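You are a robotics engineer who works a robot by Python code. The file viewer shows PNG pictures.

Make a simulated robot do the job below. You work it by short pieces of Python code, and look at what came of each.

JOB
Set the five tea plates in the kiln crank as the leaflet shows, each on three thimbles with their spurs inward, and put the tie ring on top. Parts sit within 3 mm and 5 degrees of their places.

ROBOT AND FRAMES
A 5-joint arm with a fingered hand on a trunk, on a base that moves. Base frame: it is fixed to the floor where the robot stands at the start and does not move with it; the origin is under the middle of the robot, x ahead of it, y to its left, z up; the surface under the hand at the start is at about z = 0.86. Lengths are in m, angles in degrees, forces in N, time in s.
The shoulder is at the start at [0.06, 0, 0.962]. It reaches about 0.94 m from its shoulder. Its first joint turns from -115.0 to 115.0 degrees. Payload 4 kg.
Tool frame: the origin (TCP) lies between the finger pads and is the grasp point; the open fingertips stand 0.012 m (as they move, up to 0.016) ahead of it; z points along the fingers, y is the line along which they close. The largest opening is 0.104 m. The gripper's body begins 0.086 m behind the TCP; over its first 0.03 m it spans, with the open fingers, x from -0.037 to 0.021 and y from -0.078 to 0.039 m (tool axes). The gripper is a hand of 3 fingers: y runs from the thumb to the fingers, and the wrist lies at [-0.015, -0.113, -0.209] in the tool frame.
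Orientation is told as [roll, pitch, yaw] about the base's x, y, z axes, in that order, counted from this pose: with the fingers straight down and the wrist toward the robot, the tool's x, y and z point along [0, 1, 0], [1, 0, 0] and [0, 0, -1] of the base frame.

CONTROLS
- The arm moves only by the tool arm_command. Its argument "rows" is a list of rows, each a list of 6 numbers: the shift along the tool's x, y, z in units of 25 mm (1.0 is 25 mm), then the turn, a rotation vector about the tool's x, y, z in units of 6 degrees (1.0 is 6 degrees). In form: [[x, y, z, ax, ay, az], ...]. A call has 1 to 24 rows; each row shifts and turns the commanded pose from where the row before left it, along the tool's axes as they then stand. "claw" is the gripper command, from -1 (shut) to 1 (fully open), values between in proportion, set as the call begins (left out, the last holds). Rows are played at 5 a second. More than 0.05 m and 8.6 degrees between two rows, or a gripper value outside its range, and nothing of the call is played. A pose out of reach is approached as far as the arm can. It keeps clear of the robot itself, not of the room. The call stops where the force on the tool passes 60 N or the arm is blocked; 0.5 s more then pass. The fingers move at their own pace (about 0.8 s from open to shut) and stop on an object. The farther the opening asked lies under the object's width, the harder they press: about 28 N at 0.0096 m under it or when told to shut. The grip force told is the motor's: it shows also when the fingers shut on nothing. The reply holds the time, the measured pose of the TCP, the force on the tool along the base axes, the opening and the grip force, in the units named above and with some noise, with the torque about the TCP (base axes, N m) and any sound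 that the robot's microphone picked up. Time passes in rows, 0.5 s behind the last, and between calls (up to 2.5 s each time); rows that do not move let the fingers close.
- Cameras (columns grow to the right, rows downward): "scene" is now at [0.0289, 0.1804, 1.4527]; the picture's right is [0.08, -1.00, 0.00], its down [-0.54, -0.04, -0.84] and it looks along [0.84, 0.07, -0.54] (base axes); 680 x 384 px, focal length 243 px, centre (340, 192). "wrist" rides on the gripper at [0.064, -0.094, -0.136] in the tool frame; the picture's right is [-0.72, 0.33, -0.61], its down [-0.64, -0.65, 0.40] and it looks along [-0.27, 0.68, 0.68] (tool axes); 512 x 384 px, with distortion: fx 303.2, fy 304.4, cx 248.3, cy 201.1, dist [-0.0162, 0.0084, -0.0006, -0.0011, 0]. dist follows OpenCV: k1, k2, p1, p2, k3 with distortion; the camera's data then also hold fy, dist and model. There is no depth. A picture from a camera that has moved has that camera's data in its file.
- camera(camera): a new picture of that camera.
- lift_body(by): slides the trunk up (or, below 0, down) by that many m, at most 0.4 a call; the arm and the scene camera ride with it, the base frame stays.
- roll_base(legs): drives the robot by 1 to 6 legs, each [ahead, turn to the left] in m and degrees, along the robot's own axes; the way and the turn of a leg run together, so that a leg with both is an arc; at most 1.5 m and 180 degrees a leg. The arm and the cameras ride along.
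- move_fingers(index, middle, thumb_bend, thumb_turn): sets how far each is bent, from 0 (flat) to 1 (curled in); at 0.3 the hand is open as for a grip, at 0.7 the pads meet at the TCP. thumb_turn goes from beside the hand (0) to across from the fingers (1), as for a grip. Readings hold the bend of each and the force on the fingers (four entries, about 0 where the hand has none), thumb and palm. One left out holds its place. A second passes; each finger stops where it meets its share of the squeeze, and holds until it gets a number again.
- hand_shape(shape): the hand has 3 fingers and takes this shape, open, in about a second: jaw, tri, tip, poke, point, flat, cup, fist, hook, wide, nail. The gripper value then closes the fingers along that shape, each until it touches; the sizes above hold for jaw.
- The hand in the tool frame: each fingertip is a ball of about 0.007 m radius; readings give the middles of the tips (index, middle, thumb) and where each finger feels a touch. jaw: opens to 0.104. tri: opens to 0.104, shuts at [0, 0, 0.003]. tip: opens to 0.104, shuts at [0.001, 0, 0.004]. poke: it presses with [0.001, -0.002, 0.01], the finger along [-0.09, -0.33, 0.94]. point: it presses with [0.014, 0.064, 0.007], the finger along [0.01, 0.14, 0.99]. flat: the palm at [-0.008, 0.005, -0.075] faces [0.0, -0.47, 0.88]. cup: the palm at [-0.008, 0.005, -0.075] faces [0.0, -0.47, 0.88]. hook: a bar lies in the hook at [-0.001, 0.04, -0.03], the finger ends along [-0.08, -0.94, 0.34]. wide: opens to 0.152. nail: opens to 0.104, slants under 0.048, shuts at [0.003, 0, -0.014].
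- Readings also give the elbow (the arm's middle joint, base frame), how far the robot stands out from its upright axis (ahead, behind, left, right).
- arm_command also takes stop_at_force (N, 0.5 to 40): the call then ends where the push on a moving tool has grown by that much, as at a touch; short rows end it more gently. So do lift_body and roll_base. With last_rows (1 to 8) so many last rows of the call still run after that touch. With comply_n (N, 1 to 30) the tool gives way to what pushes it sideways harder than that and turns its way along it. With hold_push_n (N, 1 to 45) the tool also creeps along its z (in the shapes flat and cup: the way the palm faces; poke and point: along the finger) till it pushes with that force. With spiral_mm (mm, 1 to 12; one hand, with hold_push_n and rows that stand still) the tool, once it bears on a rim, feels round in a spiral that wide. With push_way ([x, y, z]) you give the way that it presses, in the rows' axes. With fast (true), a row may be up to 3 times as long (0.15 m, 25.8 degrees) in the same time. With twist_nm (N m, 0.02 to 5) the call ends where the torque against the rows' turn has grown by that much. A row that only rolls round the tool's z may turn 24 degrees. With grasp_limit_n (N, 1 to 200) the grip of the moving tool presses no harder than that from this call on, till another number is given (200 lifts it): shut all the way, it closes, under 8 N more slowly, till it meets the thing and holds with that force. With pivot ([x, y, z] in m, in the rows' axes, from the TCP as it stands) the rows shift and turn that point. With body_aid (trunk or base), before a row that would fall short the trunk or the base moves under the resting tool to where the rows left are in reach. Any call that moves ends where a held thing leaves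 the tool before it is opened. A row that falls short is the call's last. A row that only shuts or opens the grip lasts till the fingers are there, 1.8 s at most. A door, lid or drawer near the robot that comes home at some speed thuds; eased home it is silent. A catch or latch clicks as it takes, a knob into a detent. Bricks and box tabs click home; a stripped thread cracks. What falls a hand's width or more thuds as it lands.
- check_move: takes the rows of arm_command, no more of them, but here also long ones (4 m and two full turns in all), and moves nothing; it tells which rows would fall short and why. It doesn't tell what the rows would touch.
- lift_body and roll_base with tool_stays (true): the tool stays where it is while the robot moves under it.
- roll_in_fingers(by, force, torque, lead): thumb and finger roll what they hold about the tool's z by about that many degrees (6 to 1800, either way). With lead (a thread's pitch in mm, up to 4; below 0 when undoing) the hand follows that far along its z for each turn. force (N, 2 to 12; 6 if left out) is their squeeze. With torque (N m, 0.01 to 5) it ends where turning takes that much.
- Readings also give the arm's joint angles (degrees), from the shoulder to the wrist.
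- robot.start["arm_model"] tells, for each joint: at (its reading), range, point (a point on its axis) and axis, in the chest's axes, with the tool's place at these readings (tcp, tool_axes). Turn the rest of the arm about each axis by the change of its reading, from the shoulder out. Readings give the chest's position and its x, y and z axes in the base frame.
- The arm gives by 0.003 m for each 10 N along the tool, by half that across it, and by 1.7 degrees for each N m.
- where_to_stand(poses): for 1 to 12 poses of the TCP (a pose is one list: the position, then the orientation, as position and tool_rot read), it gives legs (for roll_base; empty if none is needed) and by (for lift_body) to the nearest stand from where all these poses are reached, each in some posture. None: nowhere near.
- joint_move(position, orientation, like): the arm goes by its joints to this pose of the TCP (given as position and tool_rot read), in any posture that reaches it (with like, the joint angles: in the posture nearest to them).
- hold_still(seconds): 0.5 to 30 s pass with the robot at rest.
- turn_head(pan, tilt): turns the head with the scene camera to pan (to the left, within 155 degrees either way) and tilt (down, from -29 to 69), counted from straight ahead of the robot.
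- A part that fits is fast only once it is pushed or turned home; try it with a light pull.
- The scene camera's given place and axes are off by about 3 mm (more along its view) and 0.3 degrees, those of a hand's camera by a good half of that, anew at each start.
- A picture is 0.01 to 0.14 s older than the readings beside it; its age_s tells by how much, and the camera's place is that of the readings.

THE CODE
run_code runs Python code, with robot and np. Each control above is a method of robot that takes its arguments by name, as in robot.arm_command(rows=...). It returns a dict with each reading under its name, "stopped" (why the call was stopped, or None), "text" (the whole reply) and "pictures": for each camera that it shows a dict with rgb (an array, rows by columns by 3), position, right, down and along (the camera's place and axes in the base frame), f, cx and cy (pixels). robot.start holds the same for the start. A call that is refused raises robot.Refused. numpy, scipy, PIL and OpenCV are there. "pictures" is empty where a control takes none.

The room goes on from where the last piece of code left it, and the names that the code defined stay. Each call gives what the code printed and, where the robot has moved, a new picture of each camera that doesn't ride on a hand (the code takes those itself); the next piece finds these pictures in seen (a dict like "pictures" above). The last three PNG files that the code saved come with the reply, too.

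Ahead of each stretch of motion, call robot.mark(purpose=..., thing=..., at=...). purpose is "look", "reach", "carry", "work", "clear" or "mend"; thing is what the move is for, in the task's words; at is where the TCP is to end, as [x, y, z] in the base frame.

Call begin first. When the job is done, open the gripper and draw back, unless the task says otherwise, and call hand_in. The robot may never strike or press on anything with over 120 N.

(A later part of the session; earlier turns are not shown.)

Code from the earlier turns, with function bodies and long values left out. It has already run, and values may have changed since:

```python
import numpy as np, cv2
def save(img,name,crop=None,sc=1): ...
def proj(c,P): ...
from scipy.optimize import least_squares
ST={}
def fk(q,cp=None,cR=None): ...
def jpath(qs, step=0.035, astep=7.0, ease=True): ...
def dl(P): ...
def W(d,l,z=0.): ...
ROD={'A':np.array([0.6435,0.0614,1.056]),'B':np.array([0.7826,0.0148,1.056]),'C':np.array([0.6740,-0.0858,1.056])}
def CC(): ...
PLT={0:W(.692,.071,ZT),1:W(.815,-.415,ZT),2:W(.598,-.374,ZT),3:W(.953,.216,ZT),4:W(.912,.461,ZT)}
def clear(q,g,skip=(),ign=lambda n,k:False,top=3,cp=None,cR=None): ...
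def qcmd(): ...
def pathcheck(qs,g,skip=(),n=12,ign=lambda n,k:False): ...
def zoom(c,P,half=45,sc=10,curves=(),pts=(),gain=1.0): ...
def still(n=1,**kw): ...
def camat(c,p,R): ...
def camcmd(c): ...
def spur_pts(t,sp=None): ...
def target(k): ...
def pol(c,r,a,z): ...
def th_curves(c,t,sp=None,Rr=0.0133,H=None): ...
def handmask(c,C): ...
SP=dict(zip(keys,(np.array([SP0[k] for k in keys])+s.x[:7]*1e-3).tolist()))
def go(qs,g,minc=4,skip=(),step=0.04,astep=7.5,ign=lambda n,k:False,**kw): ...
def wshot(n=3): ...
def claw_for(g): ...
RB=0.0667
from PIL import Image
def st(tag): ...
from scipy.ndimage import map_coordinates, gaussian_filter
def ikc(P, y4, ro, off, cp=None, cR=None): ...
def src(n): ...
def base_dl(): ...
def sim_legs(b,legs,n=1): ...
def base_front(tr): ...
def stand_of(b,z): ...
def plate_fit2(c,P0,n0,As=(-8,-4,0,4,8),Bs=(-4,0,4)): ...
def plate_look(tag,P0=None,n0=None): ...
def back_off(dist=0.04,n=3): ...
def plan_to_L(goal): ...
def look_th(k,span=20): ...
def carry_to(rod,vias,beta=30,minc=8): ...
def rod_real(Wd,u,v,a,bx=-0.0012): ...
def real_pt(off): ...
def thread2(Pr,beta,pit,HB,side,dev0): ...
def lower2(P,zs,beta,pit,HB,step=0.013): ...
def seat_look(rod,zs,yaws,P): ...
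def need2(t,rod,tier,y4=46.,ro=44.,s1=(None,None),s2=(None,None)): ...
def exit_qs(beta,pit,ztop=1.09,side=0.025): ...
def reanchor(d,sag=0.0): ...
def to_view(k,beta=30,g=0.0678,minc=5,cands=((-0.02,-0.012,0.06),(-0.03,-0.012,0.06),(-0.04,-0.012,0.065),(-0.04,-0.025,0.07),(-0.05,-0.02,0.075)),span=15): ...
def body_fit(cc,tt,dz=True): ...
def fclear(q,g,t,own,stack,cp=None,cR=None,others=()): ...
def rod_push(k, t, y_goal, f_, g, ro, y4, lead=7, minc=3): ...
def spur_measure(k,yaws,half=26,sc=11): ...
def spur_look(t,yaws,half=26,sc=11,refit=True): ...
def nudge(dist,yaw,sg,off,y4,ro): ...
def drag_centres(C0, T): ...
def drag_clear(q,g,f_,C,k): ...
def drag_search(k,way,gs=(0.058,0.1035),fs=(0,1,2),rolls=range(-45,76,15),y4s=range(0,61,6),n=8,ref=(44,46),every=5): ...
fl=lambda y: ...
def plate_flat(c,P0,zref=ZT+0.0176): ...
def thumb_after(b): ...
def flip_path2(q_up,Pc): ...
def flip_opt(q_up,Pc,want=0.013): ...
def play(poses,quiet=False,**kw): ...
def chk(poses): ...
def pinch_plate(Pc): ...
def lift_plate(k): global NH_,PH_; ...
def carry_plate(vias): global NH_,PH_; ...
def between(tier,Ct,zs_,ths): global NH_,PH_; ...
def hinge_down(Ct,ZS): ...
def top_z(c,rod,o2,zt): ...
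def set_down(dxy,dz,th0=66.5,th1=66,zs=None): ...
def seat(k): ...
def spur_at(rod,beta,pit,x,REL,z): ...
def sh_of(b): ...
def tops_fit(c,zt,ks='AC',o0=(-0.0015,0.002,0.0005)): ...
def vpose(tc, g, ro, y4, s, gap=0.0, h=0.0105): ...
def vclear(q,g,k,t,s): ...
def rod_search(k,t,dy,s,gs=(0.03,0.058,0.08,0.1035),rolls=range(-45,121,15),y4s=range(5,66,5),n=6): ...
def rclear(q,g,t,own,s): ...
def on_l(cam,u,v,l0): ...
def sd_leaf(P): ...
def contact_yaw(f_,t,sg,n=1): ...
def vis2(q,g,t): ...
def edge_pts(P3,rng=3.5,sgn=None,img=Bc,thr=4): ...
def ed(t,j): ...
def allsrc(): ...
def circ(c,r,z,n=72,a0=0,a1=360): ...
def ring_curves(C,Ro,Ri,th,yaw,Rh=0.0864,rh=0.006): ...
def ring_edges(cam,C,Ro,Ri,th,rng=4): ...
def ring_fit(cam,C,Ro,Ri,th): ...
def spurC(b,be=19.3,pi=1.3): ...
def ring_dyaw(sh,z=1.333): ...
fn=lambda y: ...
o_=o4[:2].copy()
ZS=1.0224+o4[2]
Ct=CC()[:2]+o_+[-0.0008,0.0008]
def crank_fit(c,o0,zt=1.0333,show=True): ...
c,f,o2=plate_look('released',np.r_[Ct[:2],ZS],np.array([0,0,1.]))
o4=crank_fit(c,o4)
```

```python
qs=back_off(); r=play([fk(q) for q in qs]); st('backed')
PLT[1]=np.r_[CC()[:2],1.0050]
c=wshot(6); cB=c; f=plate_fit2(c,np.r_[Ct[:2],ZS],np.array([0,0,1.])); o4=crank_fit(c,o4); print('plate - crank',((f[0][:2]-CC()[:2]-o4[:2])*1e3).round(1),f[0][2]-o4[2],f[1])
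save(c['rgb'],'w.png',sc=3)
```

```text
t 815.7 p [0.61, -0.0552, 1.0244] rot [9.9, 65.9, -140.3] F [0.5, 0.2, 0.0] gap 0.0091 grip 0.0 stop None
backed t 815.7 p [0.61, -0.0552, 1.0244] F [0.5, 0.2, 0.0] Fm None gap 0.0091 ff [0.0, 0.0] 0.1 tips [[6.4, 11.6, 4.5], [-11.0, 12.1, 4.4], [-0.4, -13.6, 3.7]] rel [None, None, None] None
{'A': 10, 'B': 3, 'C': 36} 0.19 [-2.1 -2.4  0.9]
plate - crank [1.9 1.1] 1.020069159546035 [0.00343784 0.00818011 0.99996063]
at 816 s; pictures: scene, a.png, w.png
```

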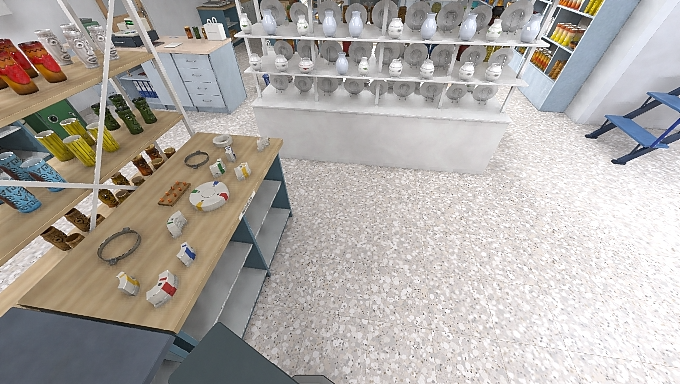

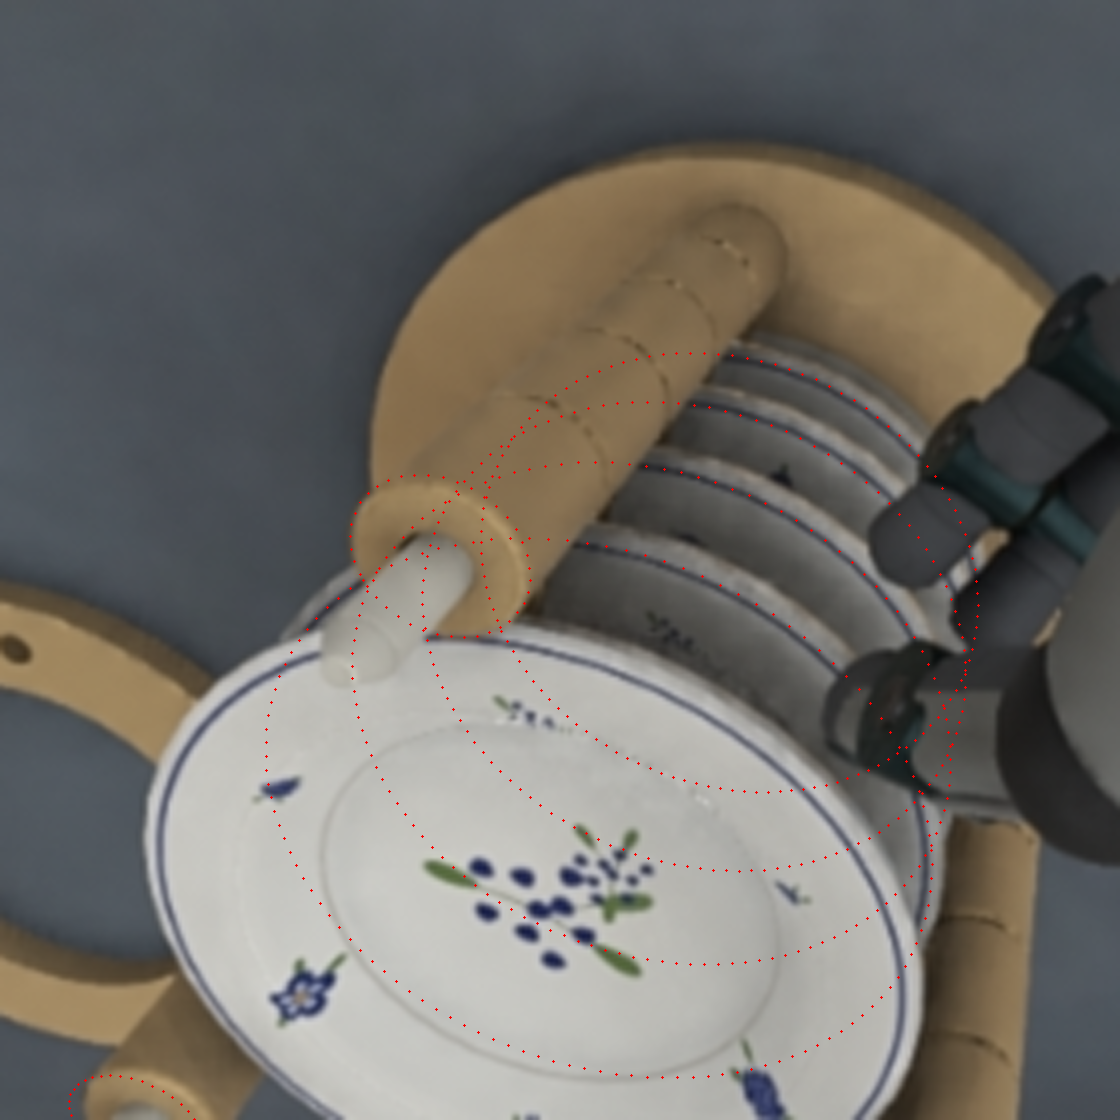

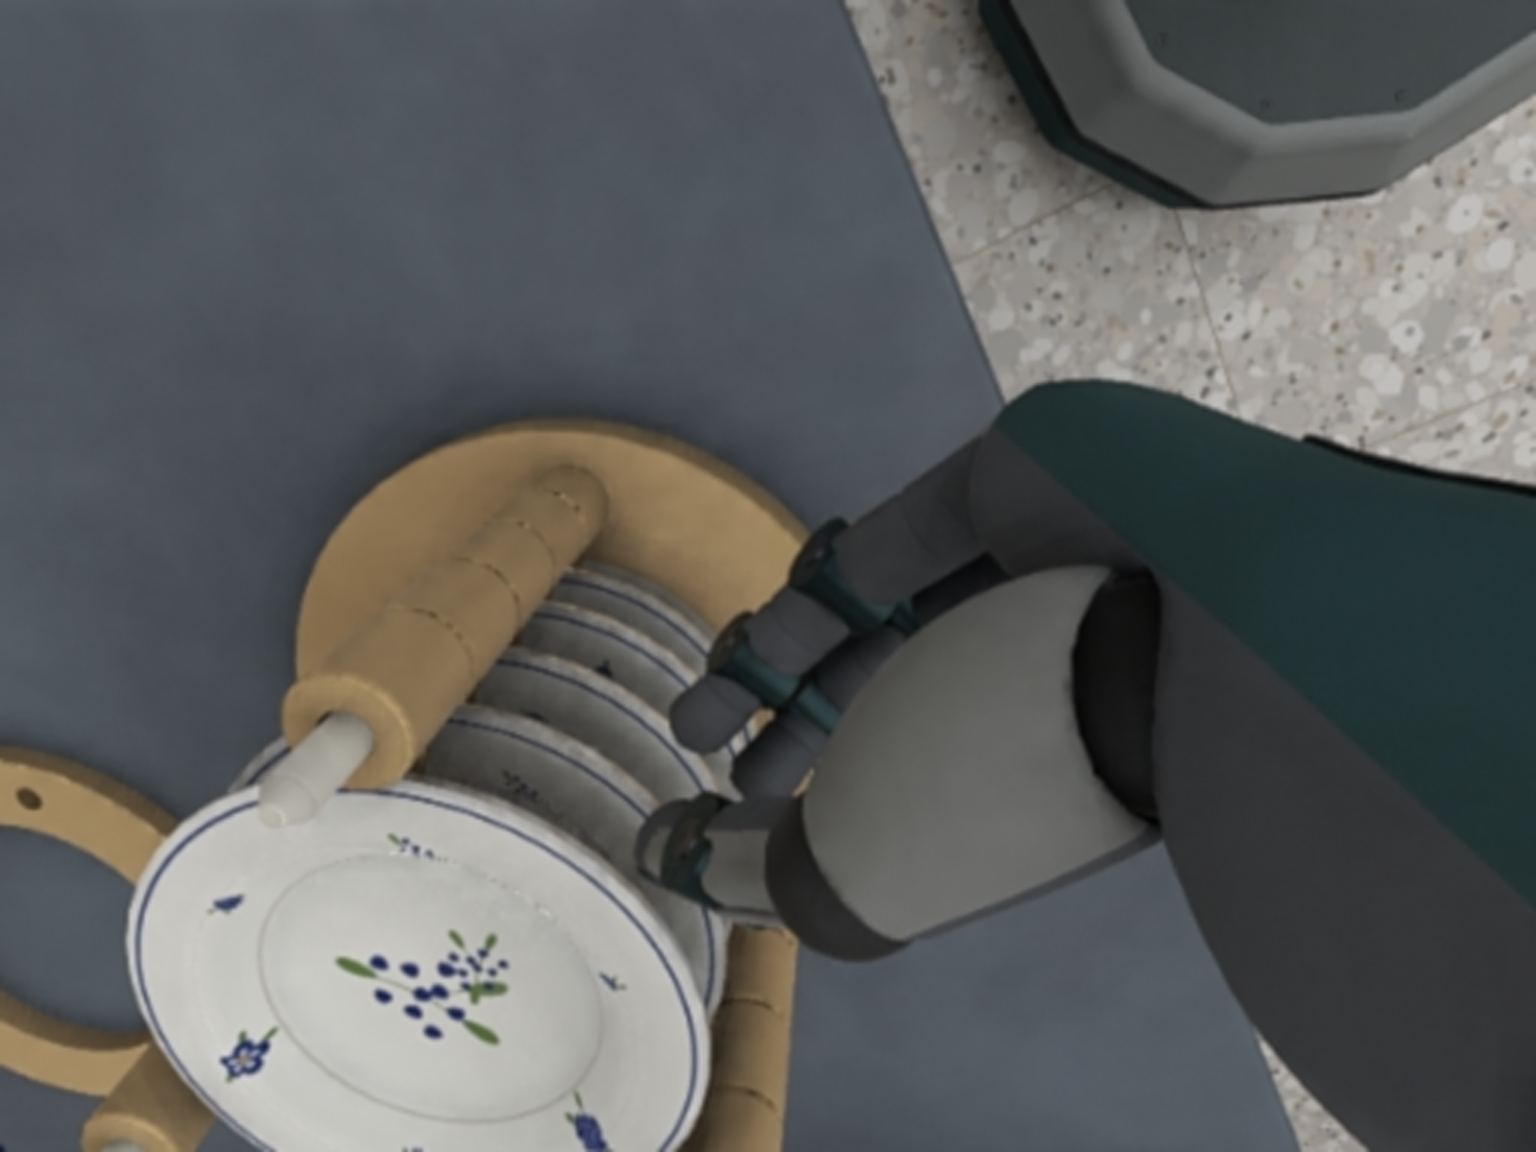

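```python
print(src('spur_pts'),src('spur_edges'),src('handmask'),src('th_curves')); print(SP)
def occluded(X,o):
    # X: n x 3 points; True where plates or thimble columns hide them from o
    d_=o-X; d_/=np.linalg.norm(d_,axis=1)[:,None]; S=X[:,None,:]+np.r_[np.arange(0.0012,0.03,0.0015),np.arange(0.03,0.16,0.003)][None,:,None]*d_[:,None,:]
    r_=np.hypot(S[...,0]-CC()[0],S[...,1]-CC()[1]); h=(S[...,2]-0.8848); inz=(h>0)&(h<0.15); h=h%0.03
    top=np.interp(r_,[0,0.04,0.0445,0.049,0.053,0.07],[0.0094,0.0096,0.011,0.0155,0.0188,0.0195]); bot=np.interp(r_,[0,0.04,0.055,0.07],[0,0,0.0145,0.0155])
    hit=inz&(r_<0.07)&(h<top)&(h>bot)
    for v in ROD.values(): hit|=(np.hypot(S[...,0]-v[0],S[...,1]-v[1])<0.0125)&(S[...,2]<1.0333)
    return hit.any(1)
def spur_lines(t,n=9):
    V=spur_pts(t); E=[(0,3),(1,4),(2,5),(0,1),(1,2),(2,0),(3,4),(4,5),(5,3)]
    return np.array([np.linspace(V[a_],V[b_],n) for a_,b_ in E])
def spur_info(q,g,rod,tier,s=None):
    p,R=fk(q,*s) if s else fk(q); cc=camat(cB,p,R); cc['tool']=(p,R); cc['gap']=g; o=np.array(cc['position'])
    t=np.r_[ROD[rod][:2],0.8833+0.03*(tier-1),target(rod)]; A=spur_lines(t); B=spur_lines(t+[0,0,0,1.]); X=A.reshape(-1,3)
    if ((X-o)@np.array(cc['along'])).min()<0.05: return 0
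    uv=proj(cc,X); ok=(uv[:,0]>6)&(uv[:,0]<505)&(uv[:,1]>6)&(uv[:,1]<378)
    if not ok.any(): return 0
    ok&=handmask(cc,X)&~occluded(X,o); uv=uv.reshape(9,-1,2); du=proj(cc,B.reshape(-1,3)).reshape(9,-1,2)-uv; ok=ok.reshape(9,-1)
    tt=uv[:,-1]-uv[:,0]; Ln=np.linalg.norm(tt,axis=1); nn=np.c_[tt[:,1],-tt[:,0]]/Ln[:,None]
    return float(np.sqrt((((du*nn[:,None]).sum(2))**2*ok*(Ln/9)[:,None]).sum()))
print([[round(spur_info(qcmd(),0.01,k_,n_),1) for n_ in range(1,6)] for k_ in 'ABC'])
```

```text
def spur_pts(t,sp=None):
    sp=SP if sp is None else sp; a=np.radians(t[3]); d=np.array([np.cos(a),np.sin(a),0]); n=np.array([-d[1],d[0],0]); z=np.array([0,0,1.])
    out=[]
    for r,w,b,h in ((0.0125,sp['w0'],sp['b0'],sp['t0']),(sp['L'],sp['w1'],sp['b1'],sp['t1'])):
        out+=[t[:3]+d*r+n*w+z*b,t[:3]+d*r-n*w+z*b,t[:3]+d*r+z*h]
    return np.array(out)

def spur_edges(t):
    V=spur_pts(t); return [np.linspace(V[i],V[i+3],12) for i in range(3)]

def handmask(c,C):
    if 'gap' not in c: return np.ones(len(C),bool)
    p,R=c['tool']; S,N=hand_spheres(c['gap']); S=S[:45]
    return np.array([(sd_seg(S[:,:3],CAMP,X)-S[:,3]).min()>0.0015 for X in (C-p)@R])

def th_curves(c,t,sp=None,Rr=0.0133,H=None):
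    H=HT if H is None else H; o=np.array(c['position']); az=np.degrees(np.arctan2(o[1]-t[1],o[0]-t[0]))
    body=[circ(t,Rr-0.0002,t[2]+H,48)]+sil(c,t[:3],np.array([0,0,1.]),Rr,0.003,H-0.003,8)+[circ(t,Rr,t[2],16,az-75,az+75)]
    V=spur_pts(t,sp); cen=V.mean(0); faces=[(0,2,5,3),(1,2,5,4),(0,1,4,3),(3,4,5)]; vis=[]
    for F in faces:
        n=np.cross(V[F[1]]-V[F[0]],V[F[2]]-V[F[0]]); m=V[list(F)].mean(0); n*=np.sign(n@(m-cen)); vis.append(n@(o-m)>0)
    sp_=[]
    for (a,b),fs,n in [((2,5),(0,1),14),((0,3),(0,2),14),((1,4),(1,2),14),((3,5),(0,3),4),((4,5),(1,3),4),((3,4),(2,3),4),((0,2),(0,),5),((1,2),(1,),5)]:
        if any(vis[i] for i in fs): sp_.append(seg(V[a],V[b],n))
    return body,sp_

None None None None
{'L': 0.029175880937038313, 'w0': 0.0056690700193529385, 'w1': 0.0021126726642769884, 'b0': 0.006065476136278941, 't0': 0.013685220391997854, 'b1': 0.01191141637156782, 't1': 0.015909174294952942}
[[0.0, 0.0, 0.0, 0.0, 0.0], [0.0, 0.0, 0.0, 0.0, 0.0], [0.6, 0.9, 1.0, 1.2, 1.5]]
at 816 s; pictures: none, as the robot has not moved
```

```python
PALM=np.zeros((384,512),np.uint8); cv2.fillPoly(PALM,[np.array([(330,138),(360,122),(512,155),(512,384),(412,384),(383,292),(290,350),(245,335),(250,290),(275,230),(322,192),(300,160)],np.int32)],1)
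_hm=handmask
def cam_of(q,s=None):
    p,R=fk(q,*s) if s else fk(q); cc=camat(cB,p,R); cc['tool']=(p,R); return cc
LN={(k_,n_):(spur_lines(np.r_[ROD[k_][:2],0.8833+0.03*(n_-1),target(k_)],7),spur_lines(np.r_[ROD[k_][:2],0.8833+0.03*(n_-1),target(k_)+1],7)) for k_ in 'ABC' for n_ in range(1,6)}
FING=np.zeros((384,512),np.uint8); cv2.fillPoly(FING,[np.array([(330,140),(260,185),(220,235),(240,262),(205,275),(210,300),(250,312),(300,260)],np.int32)],1); MASK=(PALM|FING)>0
def info2(cc,k_,n_):
    A,B=LN[k_,n_]; X=A.reshape(-1,3); o=np.array(cc['position']); v=(X-o); al=v@np.array(cc['along'])
    if al.min()<0.05 or (al/np.linalg.norm(v,axis=1)).min()<0.6: return 0.
    uv=proj(cc,X); ok=(uv[:,0]>10)&(uv[:,0]<500)&(uv[:,1]>10)&(uv[:,1]<373)
    if not ok.any(): return 0.
    ij=np.clip(uv.astype(int),0,[511,383]); ok&=~MASK[ij[:,1],ij[:,0]]
    if not ok.any(): return 0.
    ok&=~occluded(X,o); uv=uv.reshape(9,-1,2); du=proj(cc,B.reshape(-1,3)).reshape(9,-1,2)-uv; ok=ok.reshape(9,-1)
    tt=uv[:,-1]-uv[:,0]; Ln=np.linalg.norm(tt,axis=1); nn=np.c_[tt[:,1],-tt[:,0]]/Ln[:,None]
    return float(np.sqrt((((du*nn[:,None]).sum(2))**2*ok*(Ln/7)[:,None]).sum()))
import time
def view_search(s,keys,box,y4r,ror,n=2500,seed=0,top=6,minc=25):
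    rs=np.random.RandomState(seed); out=[]
    def ev(x_):
        q=ikc(W(*x_[:3]),x_[3],x_[4],np.zeros(3),*s)
        if q is None or q[2]>144: return None
        cc=cam_of(q,s); v=[]
        for kk in keys:
            v.append(info2(cc,*kk))
            if v[-1]==0 and len(v)<3 and rs.rand()<0.8: return None
        return (min(v)+0.3*np.mean(v),x_,q,v)
    lo=np.array([b_[0] for b_ in box]+[y4r[0],ror[0]]); hi=np.array([b_[1] for b_ in box]+[y4r[1],ror[1]])
    for i in range(n):
        x_=lo+(hi-lo)*rs.rand(5) if (i<n*0.6 or len(out)<3) else np.clip(out[rs.randint(min(5,len(out)))][1]+(hi-lo)*0.07*rs.randn(5),lo,hi)
        e=ev(x_)
        if e is None or (len(out)>8 and e[0]<out[8][0]): continue
        cl=clear(e[2],0.01,cp=s[0],cR=s[1])[0]
        if cl[0]<minc: continue
        out.append(e+(cl,)); out.sort(key=lambda z:-z[0])
    for e in out[:top]: print(e[1].round(3).tolist(),np.round(e[3],1).tolist(),e[4],'cam',dl(cam_of(e[2],s)['position']))
    return out
t0_=time.time(); s=(ST['cp'],ST['cR'])
oAC=view_search(s,[(k_,n_) for n_ in (5,4,3,2,1) for k_ in 'AC'],((0.48,0.64),(-0.30,-0.08),(0.88,1.12)),(25,90),(-40,172)); print(time.time()-t0_)
sR=stand_of((0.232,-0.358,-3),1.332)
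oB=view_search(sR,[('B',n_) for n_ in (5,4,3,2,1)],((0.62,0.98),(-0.42,-0.18),(0.88,1.10)),(10,85),(-100,60))
```

```text
[0.59, -0.221, 1.059, 67.734, 29.227] [1.1, 1.3, 1.0, 1.1, 1.1, 1.0, 1.1, 1.1, 1.1, 1.1] (26.2, 'rodC', 'i0') cam [ 0.449 -0.174  1.156]
[0.585, -0.221, 1.052, 66.59, 27.934] [1.1, 1.2, 1.1, 1.1, 1.0, 1.1, 1.0, 1.0, 1.0, 1.0] (29.3, 'rodC', 'i0') cam [ 0.446 -0.174  1.15 ]
[0.591, -0.214, 1.056, 67.038, 34.966] [1.1, 1.3, 1.0, 1.1, 1.0, 1.0, 1.0, 1.0, 1.0, 1.0] (25.1, 'rodC', 'i0') cam [ 0.452 -0.173  1.159]
[0.59, -0.216, 1.058, 64.659, 24.481] [1.1, 1.3, 1.0, 1.1, 1.0, 1.0, 1.0, 1.0, 1.0, 1.0] (26.4, 'rodC', 'i0') cam [ 0.451 -0.169  1.157]
[0.588, -0.218, 1.049, 65.485, 26.178] [1.1, 1.2, 1.1, 1.1, 1.0, 1.0, 1.0, 1.0, 1.0, 1.0] (25.2, 'th13', 'm0') cam [ 0.449 -0.171  1.148]
[0.584, -0.216, 1.047, 70.214, 30.659] [1.1, 1.1, 1.1, 1.2, 1.1, 1.1, 1.0, 1.0, 1.0, 1.0] (28.2, 'th13', 'm0') cam [ 0.439 -0.172  1.139]
23.285171270370483
[0.852, -0.191, 0.941, 15.214, -45.099] [10.4, 6.3, 4.3, 3.2, 2.5] (32.3, 'rodB', 'cam') cam [ 0.758 -0.17   1.089]
[0.845, -0.212, 0.952, 19.811, -28.614] [9.3, 5.9, 4.2, 3.2, 2.5] (44.7, 'rodB', 'cam') cam [ 0.752 -0.176  1.099]
[0.861, -0.19, 0.953, 17.62, -52.646] [8.9, 5.7, 4.1, 3.1, 2.4] (38.5, 'sp14', 'palm') cam [ 0.757 -0.179  1.096]
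[0.823, -0.21, 0.934, 11.989, -20.27] [10.1, 6.0, 4.1, 3.0, 2.3] (31.8, 'rodB', 'cam') cam [ 0.758 -0.164  1.092]
[0.825, -0.221, 0.944, 13.626, -19.674] [8.9, 5.5, 3.8, 2.9, 2.3] (43.4, 'rodB', 'cam') cam [ 0.756 -0.174  1.1  ]
[0.837, -0.201, 0.927, 10.0, -50.222] [7.5, 5.9, 4.0, 3.0, 2.3] (32.3, 'rodB', 'roll') cam [ 0.753 -0.18   1.082]
at 816 s; pictures: none, as the robot has not moved
```

```python
reanchor(ST['p']-ST['cmd'][0],-0.001); q0=qcmd(); P0=dl(ST['cmd'][0]); print(P0)
qv=ikc(W(0.58,-0.221,1.052),66,28,np.zeros(3))
vs=[ikc(W(0.572,-0.185,1.035),36,160,np.zeros(3)),ikc(W(0.562,-0.205,1.05),52,100,np.zeros(3)),qv]
pc=pathcheck([q0]+vs,0.01); ps=jpath([q0]+vs,step=0.05,astep=14); tx=chk(ps); print(np.round(vs),pc,len(ps),tx[:30],[round(info2(cam_of(qv),k_,n_),1) for k_ in 'AC' for n_ in range(1,6)])
assert 'every row' in tx and pc[0][0]>15
robot.mark(purpose='look',thing='thimbles',at=list(map(float,fk(qv)[0])))
r=play(ps+[ps[-1]],fast=True,grasp_limit_n=200); c=wshot(10); cAC=c; save(c['rgb'],'w.png',sc=3)
```

```text
[ 0.586 -0.179  1.025]
[[ 58.  45. 128. -29. 160.]
 [ 64.  48. 134. -54. 100.]
 [ 65.  50. 131. -67.  28.]] [(22.6, 'pl1', 't0'), (33.6, 'pl4', 'm0'), (34.1, 'th13', 'i0'), (34.5, 'rodC', 'i0')] 12 every row is in reach
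fingerti [1.0, 1.0, 1.0, 1.1, 1.0, 0.9, 0.9, 1.0, 1.0, 1.1]
t 818.5 p [0.6146, -0.0986, 1.052] rot [27.8, -23.4, -9.5] F [-0.6, 0.1, 0.4] gap 0.0091 grip 0.0 stop None
at 819 s; pictures: scene, w.png
```

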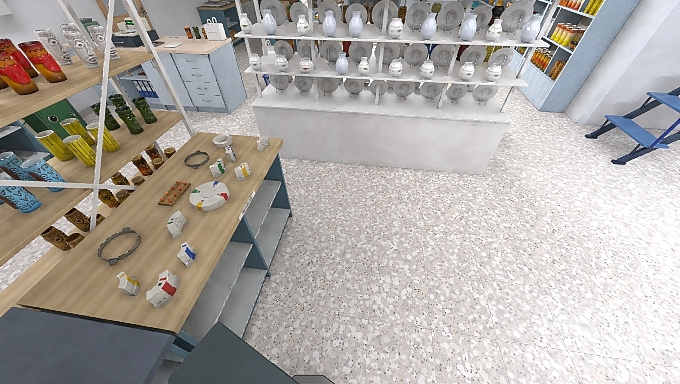

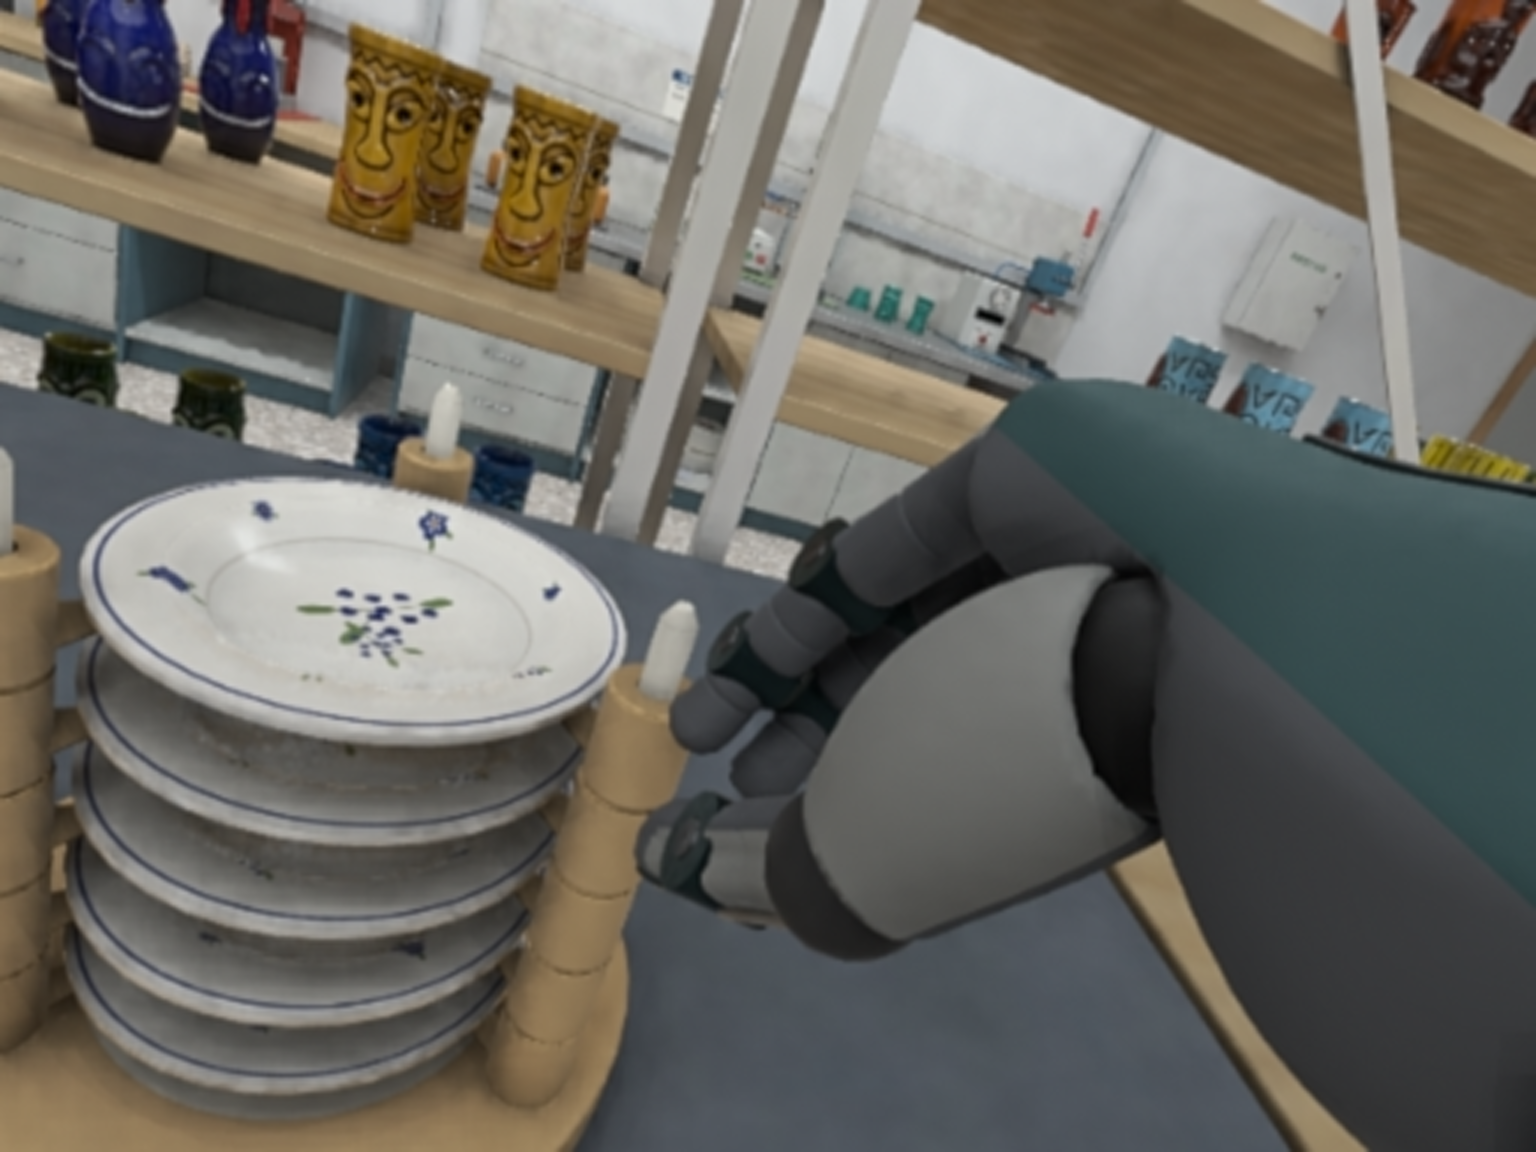

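```python
cam=camat(cAC,*cAC['tool']); cam['rgb']=cAC['rgb']; Lum=cAC['rgb'].astype(float).mean(2); cpos=np.array(cam['position'])
def seam_fit(cam,k_,o0=(0,0,0)):
    # dark seams between thimbles and the column's two silhouettes -> local offset of the column
    L_=cam['rgb'].astype(float); Lum=L_.mean(2); Rm=L_[...,0]-L_[...,2]; cpos=np.array(cam['position']); o=np.array(o0,float); v_=(cpos-ROD[k_]); az=np.degrees(np.arctan2(v_[1],v_[0]))
    for rng in (5,2):
        obs=[]
        for n_ in range(1,5):
            for a_ in np.arange(az-70,az+71,7):
                P_=pol(ROD[k_],0.0127,a_,0.8833+0.03*n_); p0=proj(cam,P_+o)[0]; t_=proj(cam,pol(ROD[k_],0.0127,a_+2,P_[2])+o)[0]-p0; nn=np.array([t_[1],-t_[0]])/np.linalg.norm(t_)
                s_=np.arange(-rng-1.5,rng+1.5,0.125); X=p0+s_[:,None]*nn
                if X.min()<1 or X[:,0].max()>510 or X[:,1].max()>382: continue
                v=gaussian_filter(map_coordinates(Lum,X.T[::-1],order=1),3); d2=np.gradient(np.gradient(v))*64; i=np.argmax(d2[8:-8])+8
                if d2[i]>5 and map_coordinates(Rm,X.T[::-1],order=1).min()>20: obs.append((n_,P_,nn,X[i]))
        fn=lambda o:np.r_[[(proj(cam,P_+o)[0]-X_)@nn for n_,P_,nn,X_ in obs],(o-o0)[:2]*300]
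        sol=least_squares(fn,o,loss='cauchy',f_scale=0.3,x_scale=1e-3); o=sol.x
    res=sol.fun[:-2]; print(k_,(o*1e3).round(1),[(n_,sum(1 for x_ in obs if x_[0]==n_),round(float(np.median([r_ for r_,x_ in zip(res,obs) if x_[0]==n_] or [0])),2)) for n_ in range(1,5)]); return o
oc=crank_fit({**cAC,'cmd':cAC['tool']},np.zeros(3),show=False)
oo={k_:seam_fit(cam,k_,oc) for k_ in 'AC'}
def spur_panel(cam,k_,o,tiers,dys=(-6,0,6),half=13,sc=14,gain=1.8):
    rows=[]
    for dy_ in dys:
        ims=[]
        for n_ in tiers:
            t_=np.r_[np.r_[ROD[k_][:2],0.8833+0.03*(n_-1)]+o,target(k_)+dy_]; b_,s_=th_curves(cam,t_,Rr=0.0128,H=0.03); s_=[x_[~occluded(x_-o,np.array(cam['position'])-o)] for x_ in s_]
            ims.append(zoom(cam,pol(t_,0.016,target(k_),t_[2]+0.009)[None],half,sc,curves=[x_ for x_ in s_+b_[1:] if len(x_)],gain=gain))
        rows.append(np.hstack(ims))
    return np.vstack(rows)
Image.fromarray(spur_panel(cam,'A',oo['A'],(5,4,3,2,1))).save('a.png'); Image.fromarray(spur_panel(cam,'C',oo['C'],(5,4,3,2,1))).save('b.png')
```

```text
{'A': 18, 'B': 30, 'C': 26} 0.27 [-0.5 -0.5  1. ]
A [-0.1 -0.3  1. ] [(1, 7, -0.11), (2, 8, 0.72), (3, 5, -0.98), (4, 5, 0.02)]
C [ 2.9 -0.1 -0.6] [(1, 16, -0.19), (2, 18, 0.11), (3, 16, 0.16), (4, 12, -0.61)]
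at 819 s; pictures: a.png, b.png
```

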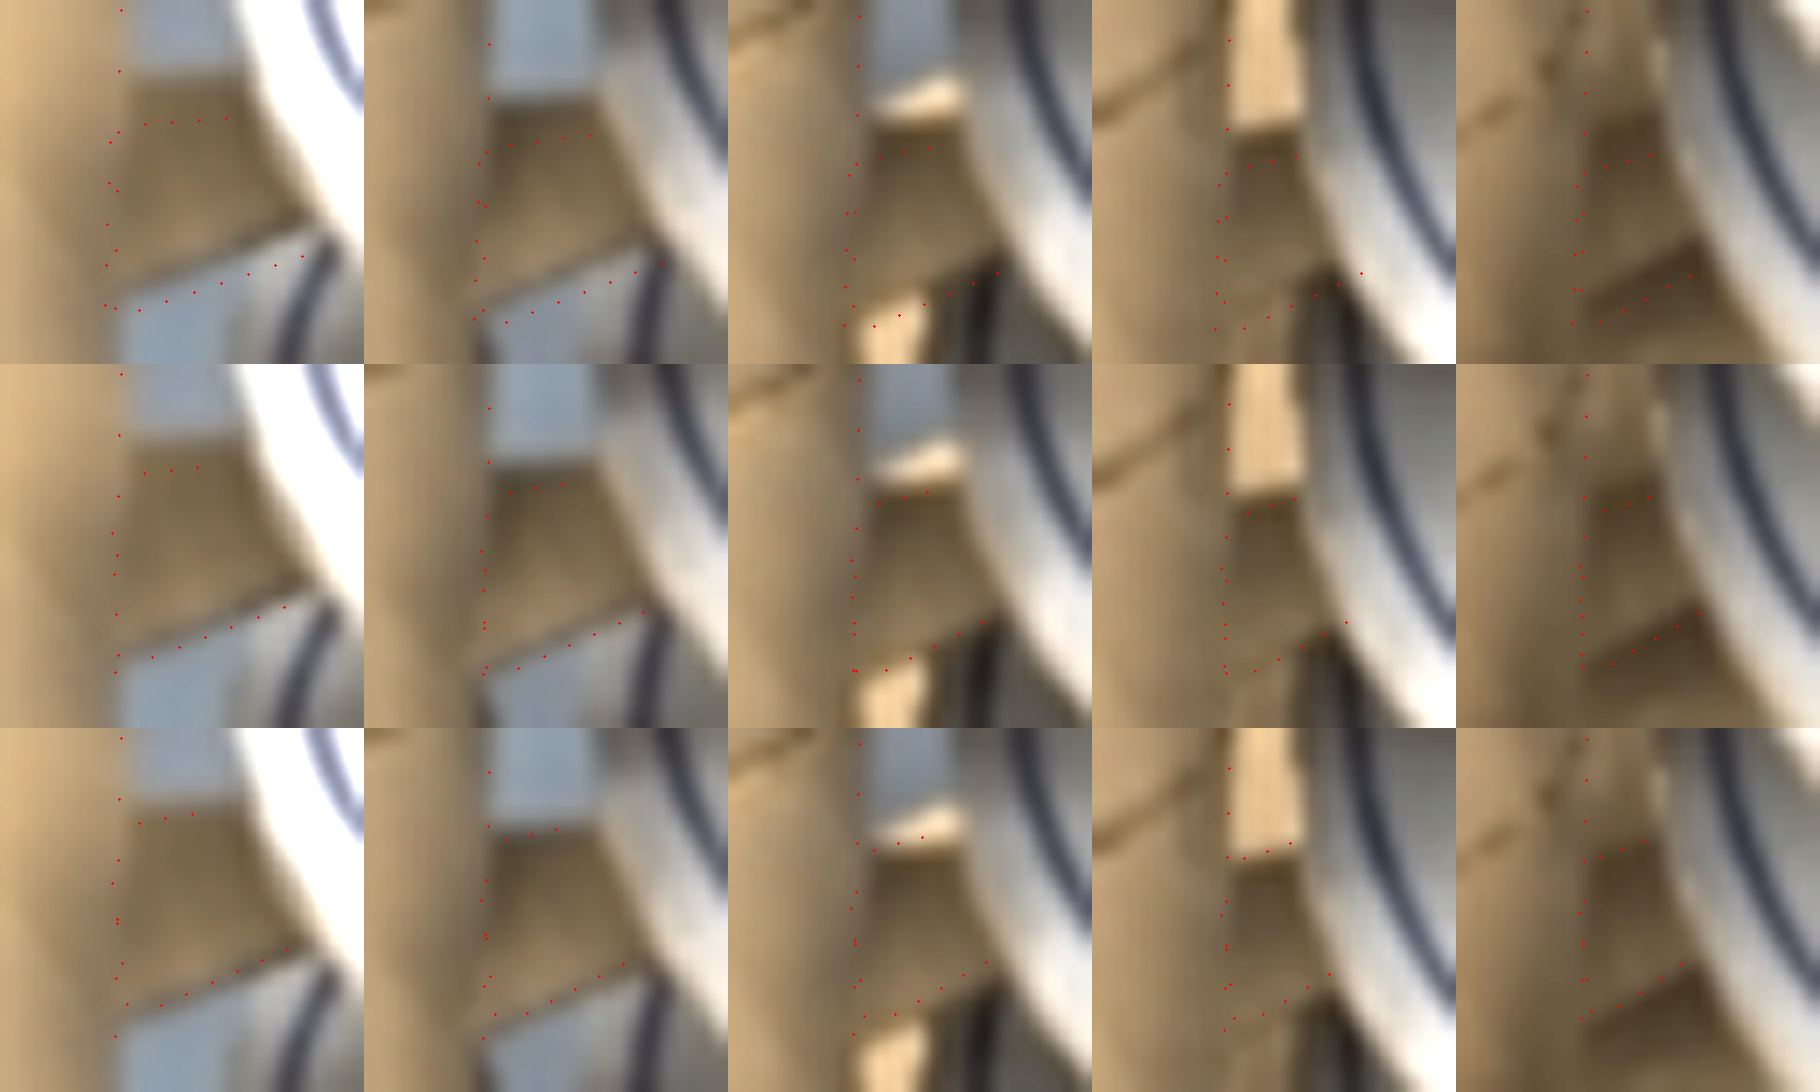

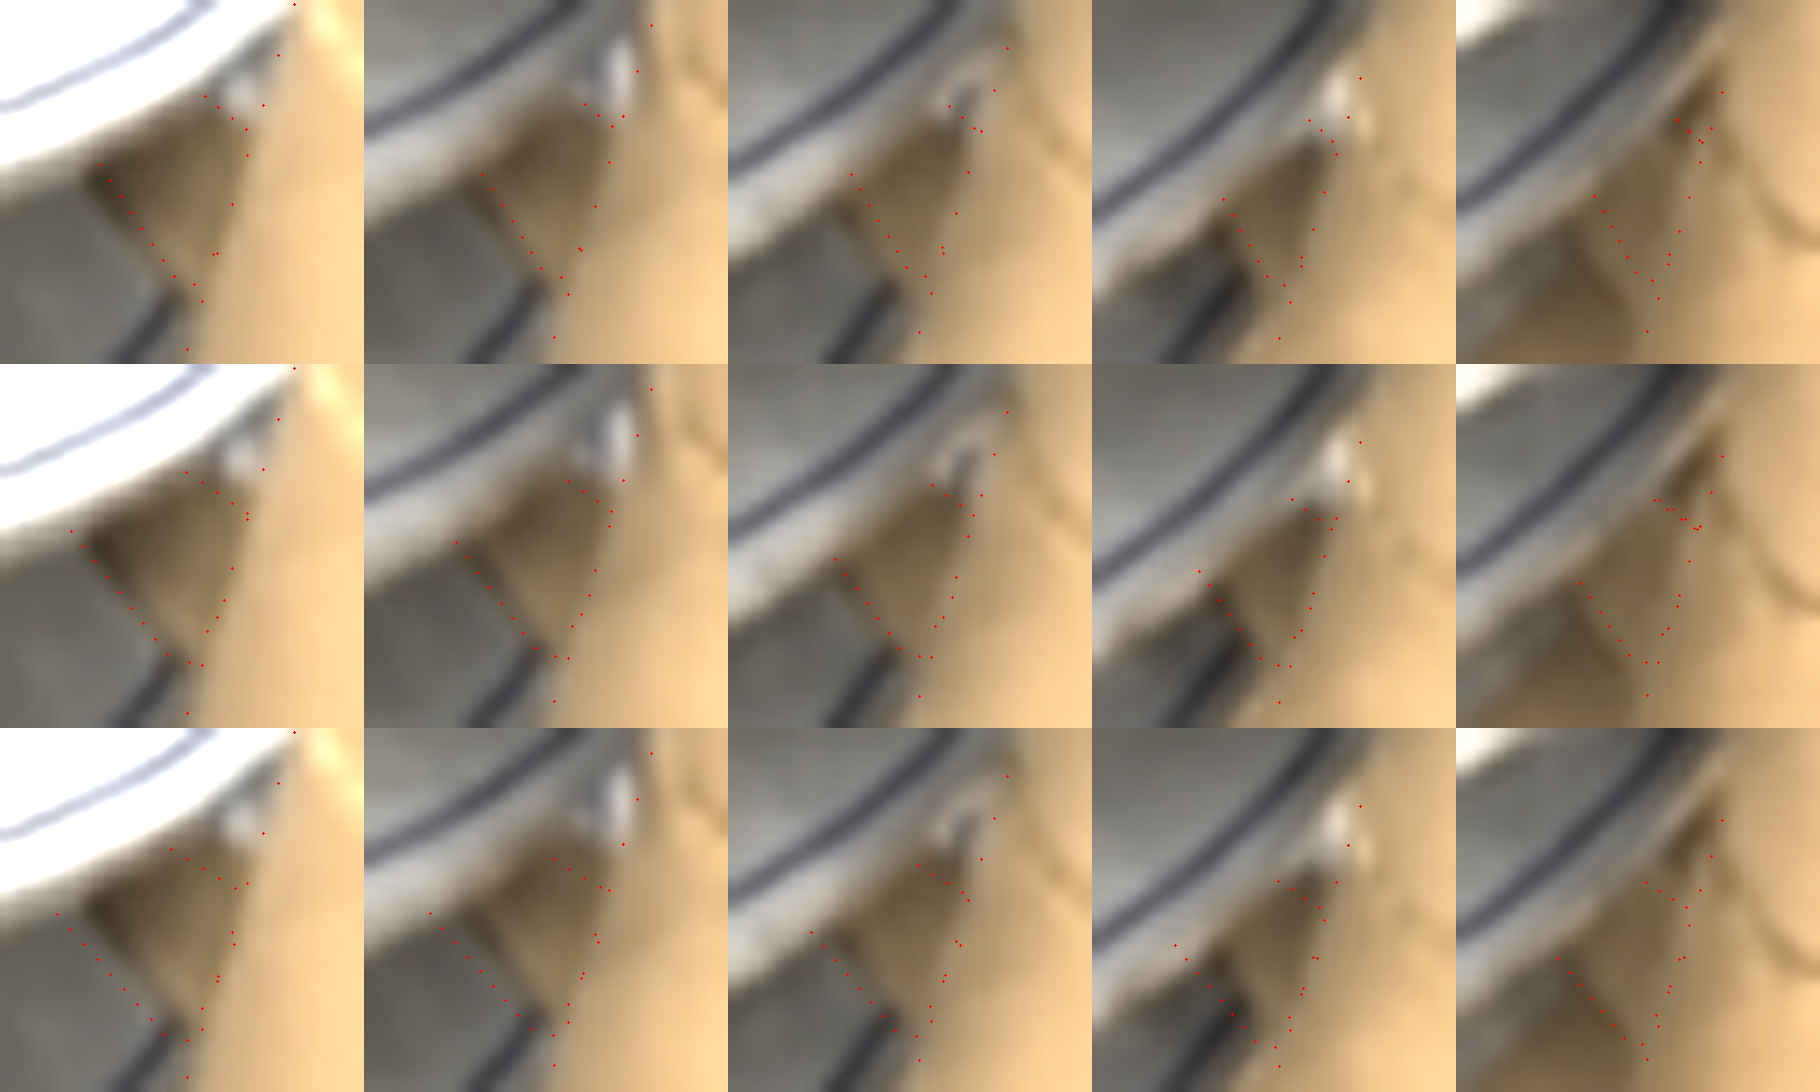

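```python
print('here'); oA1=view_search(s,[('A',n_) for n_ in (5,4,3,2,1)],((0.55,0.80),(-0.22,0.02),(0.95,1.16)),(15,80),(-60,100),n=2000,minc=25,top=4)
print('ring stand'); oA2=view_search(sR,[('A',n_) for n_ in (5,4,3,2,1)],((0.60,0.82),(-0.22,0.02),(1.0,1.16)),(0,60),(-60,100),n=2000,minc=25,top=4)
```

```text
here
[0.597, -0.036, 1.036, 73.08, -45.817] [2.0, 2.1, 2.0, 2.0, 2.2] (29.1, 'th5', 'm0') cam [ 0.423 -0.066  1.044]
[0.602, -0.034, 1.046, 63.864, -54.678] [2.1, 2.0, 2.0, 2.0, 2.0] (27.7, 'th5', 't0') cam [ 0.431 -0.071  1.074]
[0.593, -0.035, 1.036, 72.252, -51.91] [1.9, 2.0, 2.0, 2.1, 2.2] (33.3, 'th5', 'm0') cam [ 0.42  -0.072  1.042]
[0.584, -0.035, 1.051, 73.884, -45.079] [1.9, 1.9, 1.9, 2.1, 2.2] (44.3, 'th5', 't0') cam [ 0.41  -0.066  1.057]
ring stand
[0.642, -0.009, 1.064, 38.554, -47.602] [2.2, 2.0, 1.9, 1.7, 1.6] (33.3, 'rodA', 't1') cam [ 0.513 -0.077  1.167]
[0.609, -0.023, 1.058, 47.325, -57.966] [2.1, 1.9, 1.7, 1.6, 1.6] (31.7, 'th5', 't0') cam [ 0.478 -0.116  1.132]
[0.628, -0.019, 1.067, 40.931, -60.0] [2.0, 1.9, 1.8, 1.7, 1.6] (27.7, 'rodA', 't0') cam [ 0.501 -0.105  1.158]
[0.631, -0.017, 1.058, 45.215, -47.274] [1.6, 2.1, 1.8, 1.7, 1.7] (25.2, 'rodA', 't1') cam [ 0.495 -0.093  1.143]
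at 819 s; pictures: none, as the robot has not moved
```

```python
qA=ikc(W(0.593,-0.035,1.036),72,-52,np.zeros(3)); print(qcmd().round(1),qA.round(1))
for dm in (0.56,0.545,0.53):
    qm_=ikc(W(dm,-0.13,1.05),69,-12,np.zeros(3)); print(dm,qm_.round(1),pathcheck([qcmd(),qm_,qA],0.009))
b0=base_dl(); print(b0)
def fgoal(x):
    tr=sim_legs(b0,[[0,x[0]],[x[1],x[2]]]); s=sh_of(tr[-1]); return np.r_[(s-[0.29,-0.36])*1000,(tr[-1][2]+2)*0.5]
sol=least_squares(fgoal,[-72,0.19,0]); print(sol.x,sol.fun); tr=sim_legs(b0,[[0,sol.x[0]],[sol.x[1],sol.x[2]]]); print(tr[-1],base_front(tr))
print(ring_dyaw(sh_of(tr[-1])))
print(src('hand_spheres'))
```

```text
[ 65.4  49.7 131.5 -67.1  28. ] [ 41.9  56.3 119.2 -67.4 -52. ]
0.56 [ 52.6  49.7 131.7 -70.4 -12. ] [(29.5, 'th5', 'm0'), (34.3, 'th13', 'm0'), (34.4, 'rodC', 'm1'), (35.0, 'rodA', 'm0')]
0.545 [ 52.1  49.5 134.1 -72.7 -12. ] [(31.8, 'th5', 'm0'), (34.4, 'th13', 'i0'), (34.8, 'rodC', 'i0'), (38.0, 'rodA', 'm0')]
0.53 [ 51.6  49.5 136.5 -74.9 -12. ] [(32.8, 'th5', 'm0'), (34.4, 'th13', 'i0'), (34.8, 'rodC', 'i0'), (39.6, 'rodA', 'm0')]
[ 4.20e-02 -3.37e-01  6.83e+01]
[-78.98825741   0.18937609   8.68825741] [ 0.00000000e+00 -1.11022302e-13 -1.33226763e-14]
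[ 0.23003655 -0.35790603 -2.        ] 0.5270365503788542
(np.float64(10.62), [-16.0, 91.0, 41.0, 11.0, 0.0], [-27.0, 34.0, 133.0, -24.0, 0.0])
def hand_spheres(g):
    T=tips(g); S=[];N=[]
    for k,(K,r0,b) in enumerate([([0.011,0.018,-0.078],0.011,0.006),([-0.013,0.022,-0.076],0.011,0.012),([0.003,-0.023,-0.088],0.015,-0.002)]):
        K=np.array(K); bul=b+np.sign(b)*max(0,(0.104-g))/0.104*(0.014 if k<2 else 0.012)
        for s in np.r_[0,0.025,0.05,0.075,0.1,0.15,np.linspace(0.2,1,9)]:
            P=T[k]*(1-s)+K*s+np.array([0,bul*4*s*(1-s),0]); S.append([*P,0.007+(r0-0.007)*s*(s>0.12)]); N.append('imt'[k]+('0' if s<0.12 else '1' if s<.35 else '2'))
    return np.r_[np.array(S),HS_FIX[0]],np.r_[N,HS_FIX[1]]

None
at 819 s; pictures: none, as the robot has not moved
```

```python
robot.mark(purpose="look",thing="thimble spurs at the left rod",at=W(0.593,-0.035,1.036).round(3).tolist())
qm_=ikc(W(0.555,-0.13,1.05),69,-12,np.zeros(3))
go([qm_,qA],0.009,minc=20)
cA2=wshot(8); print(cA2['dev'])
save(cA2['rgb'],'a.png',sc=2)
```

```text
clear [(30.3, 'th5', 'm0'), (34.4, 'th13', 'i0'), (34.8, 'rodC', 'i0'), (36.4, 'rodA', 'm0')]
t 821.9 p [0.5891, 0.0882, 1.0353] rot [-51.3, -16.6, 79.2] F [0.4, 0.2, 0.2] gap 0.0091 grip 0.1 stop None
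[-0.10464573  1.56152317 -1.08034765]
at 822 s; pictures: scene, a.png
```

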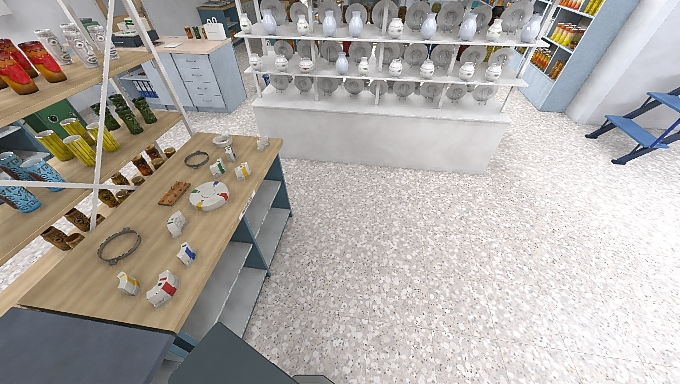

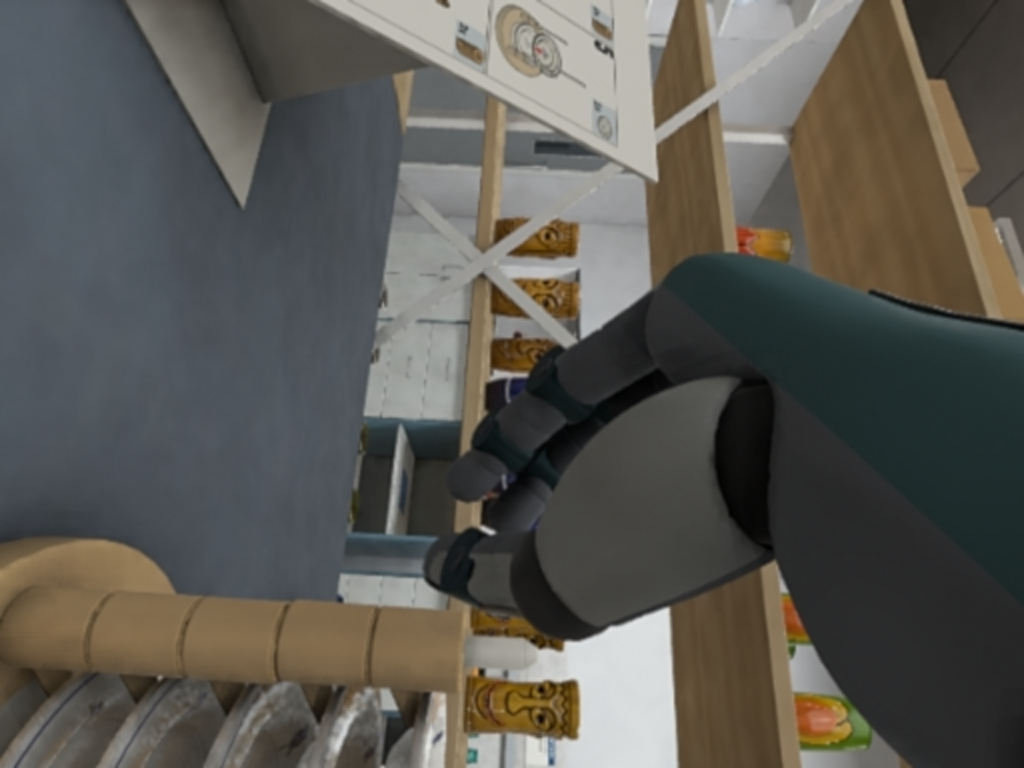

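```python
cam=camcmd(cA2); cam['rgb']=cA2['rgb']
oA=seam_fit(cam,'A',(0.001,0,0.0005))
Image.fromarray(spur_panel(cam,'A',oA,[1,2,3,4,5],half=15,sc=11)).save('a.png')
save(np.clip(cA2['rgb']*1.6,0,255).astype(np.uint8),'b.png',crop=(0,270,290,384),sc=6)
```

```text
A [-1.6 -0.2  0.5] [(1, 18, 0.1), (2, 18, -0.05), (3, 19, 0.03), (4, 20, 0.04)]
at 822 s; pictures: a.png, b.png
```

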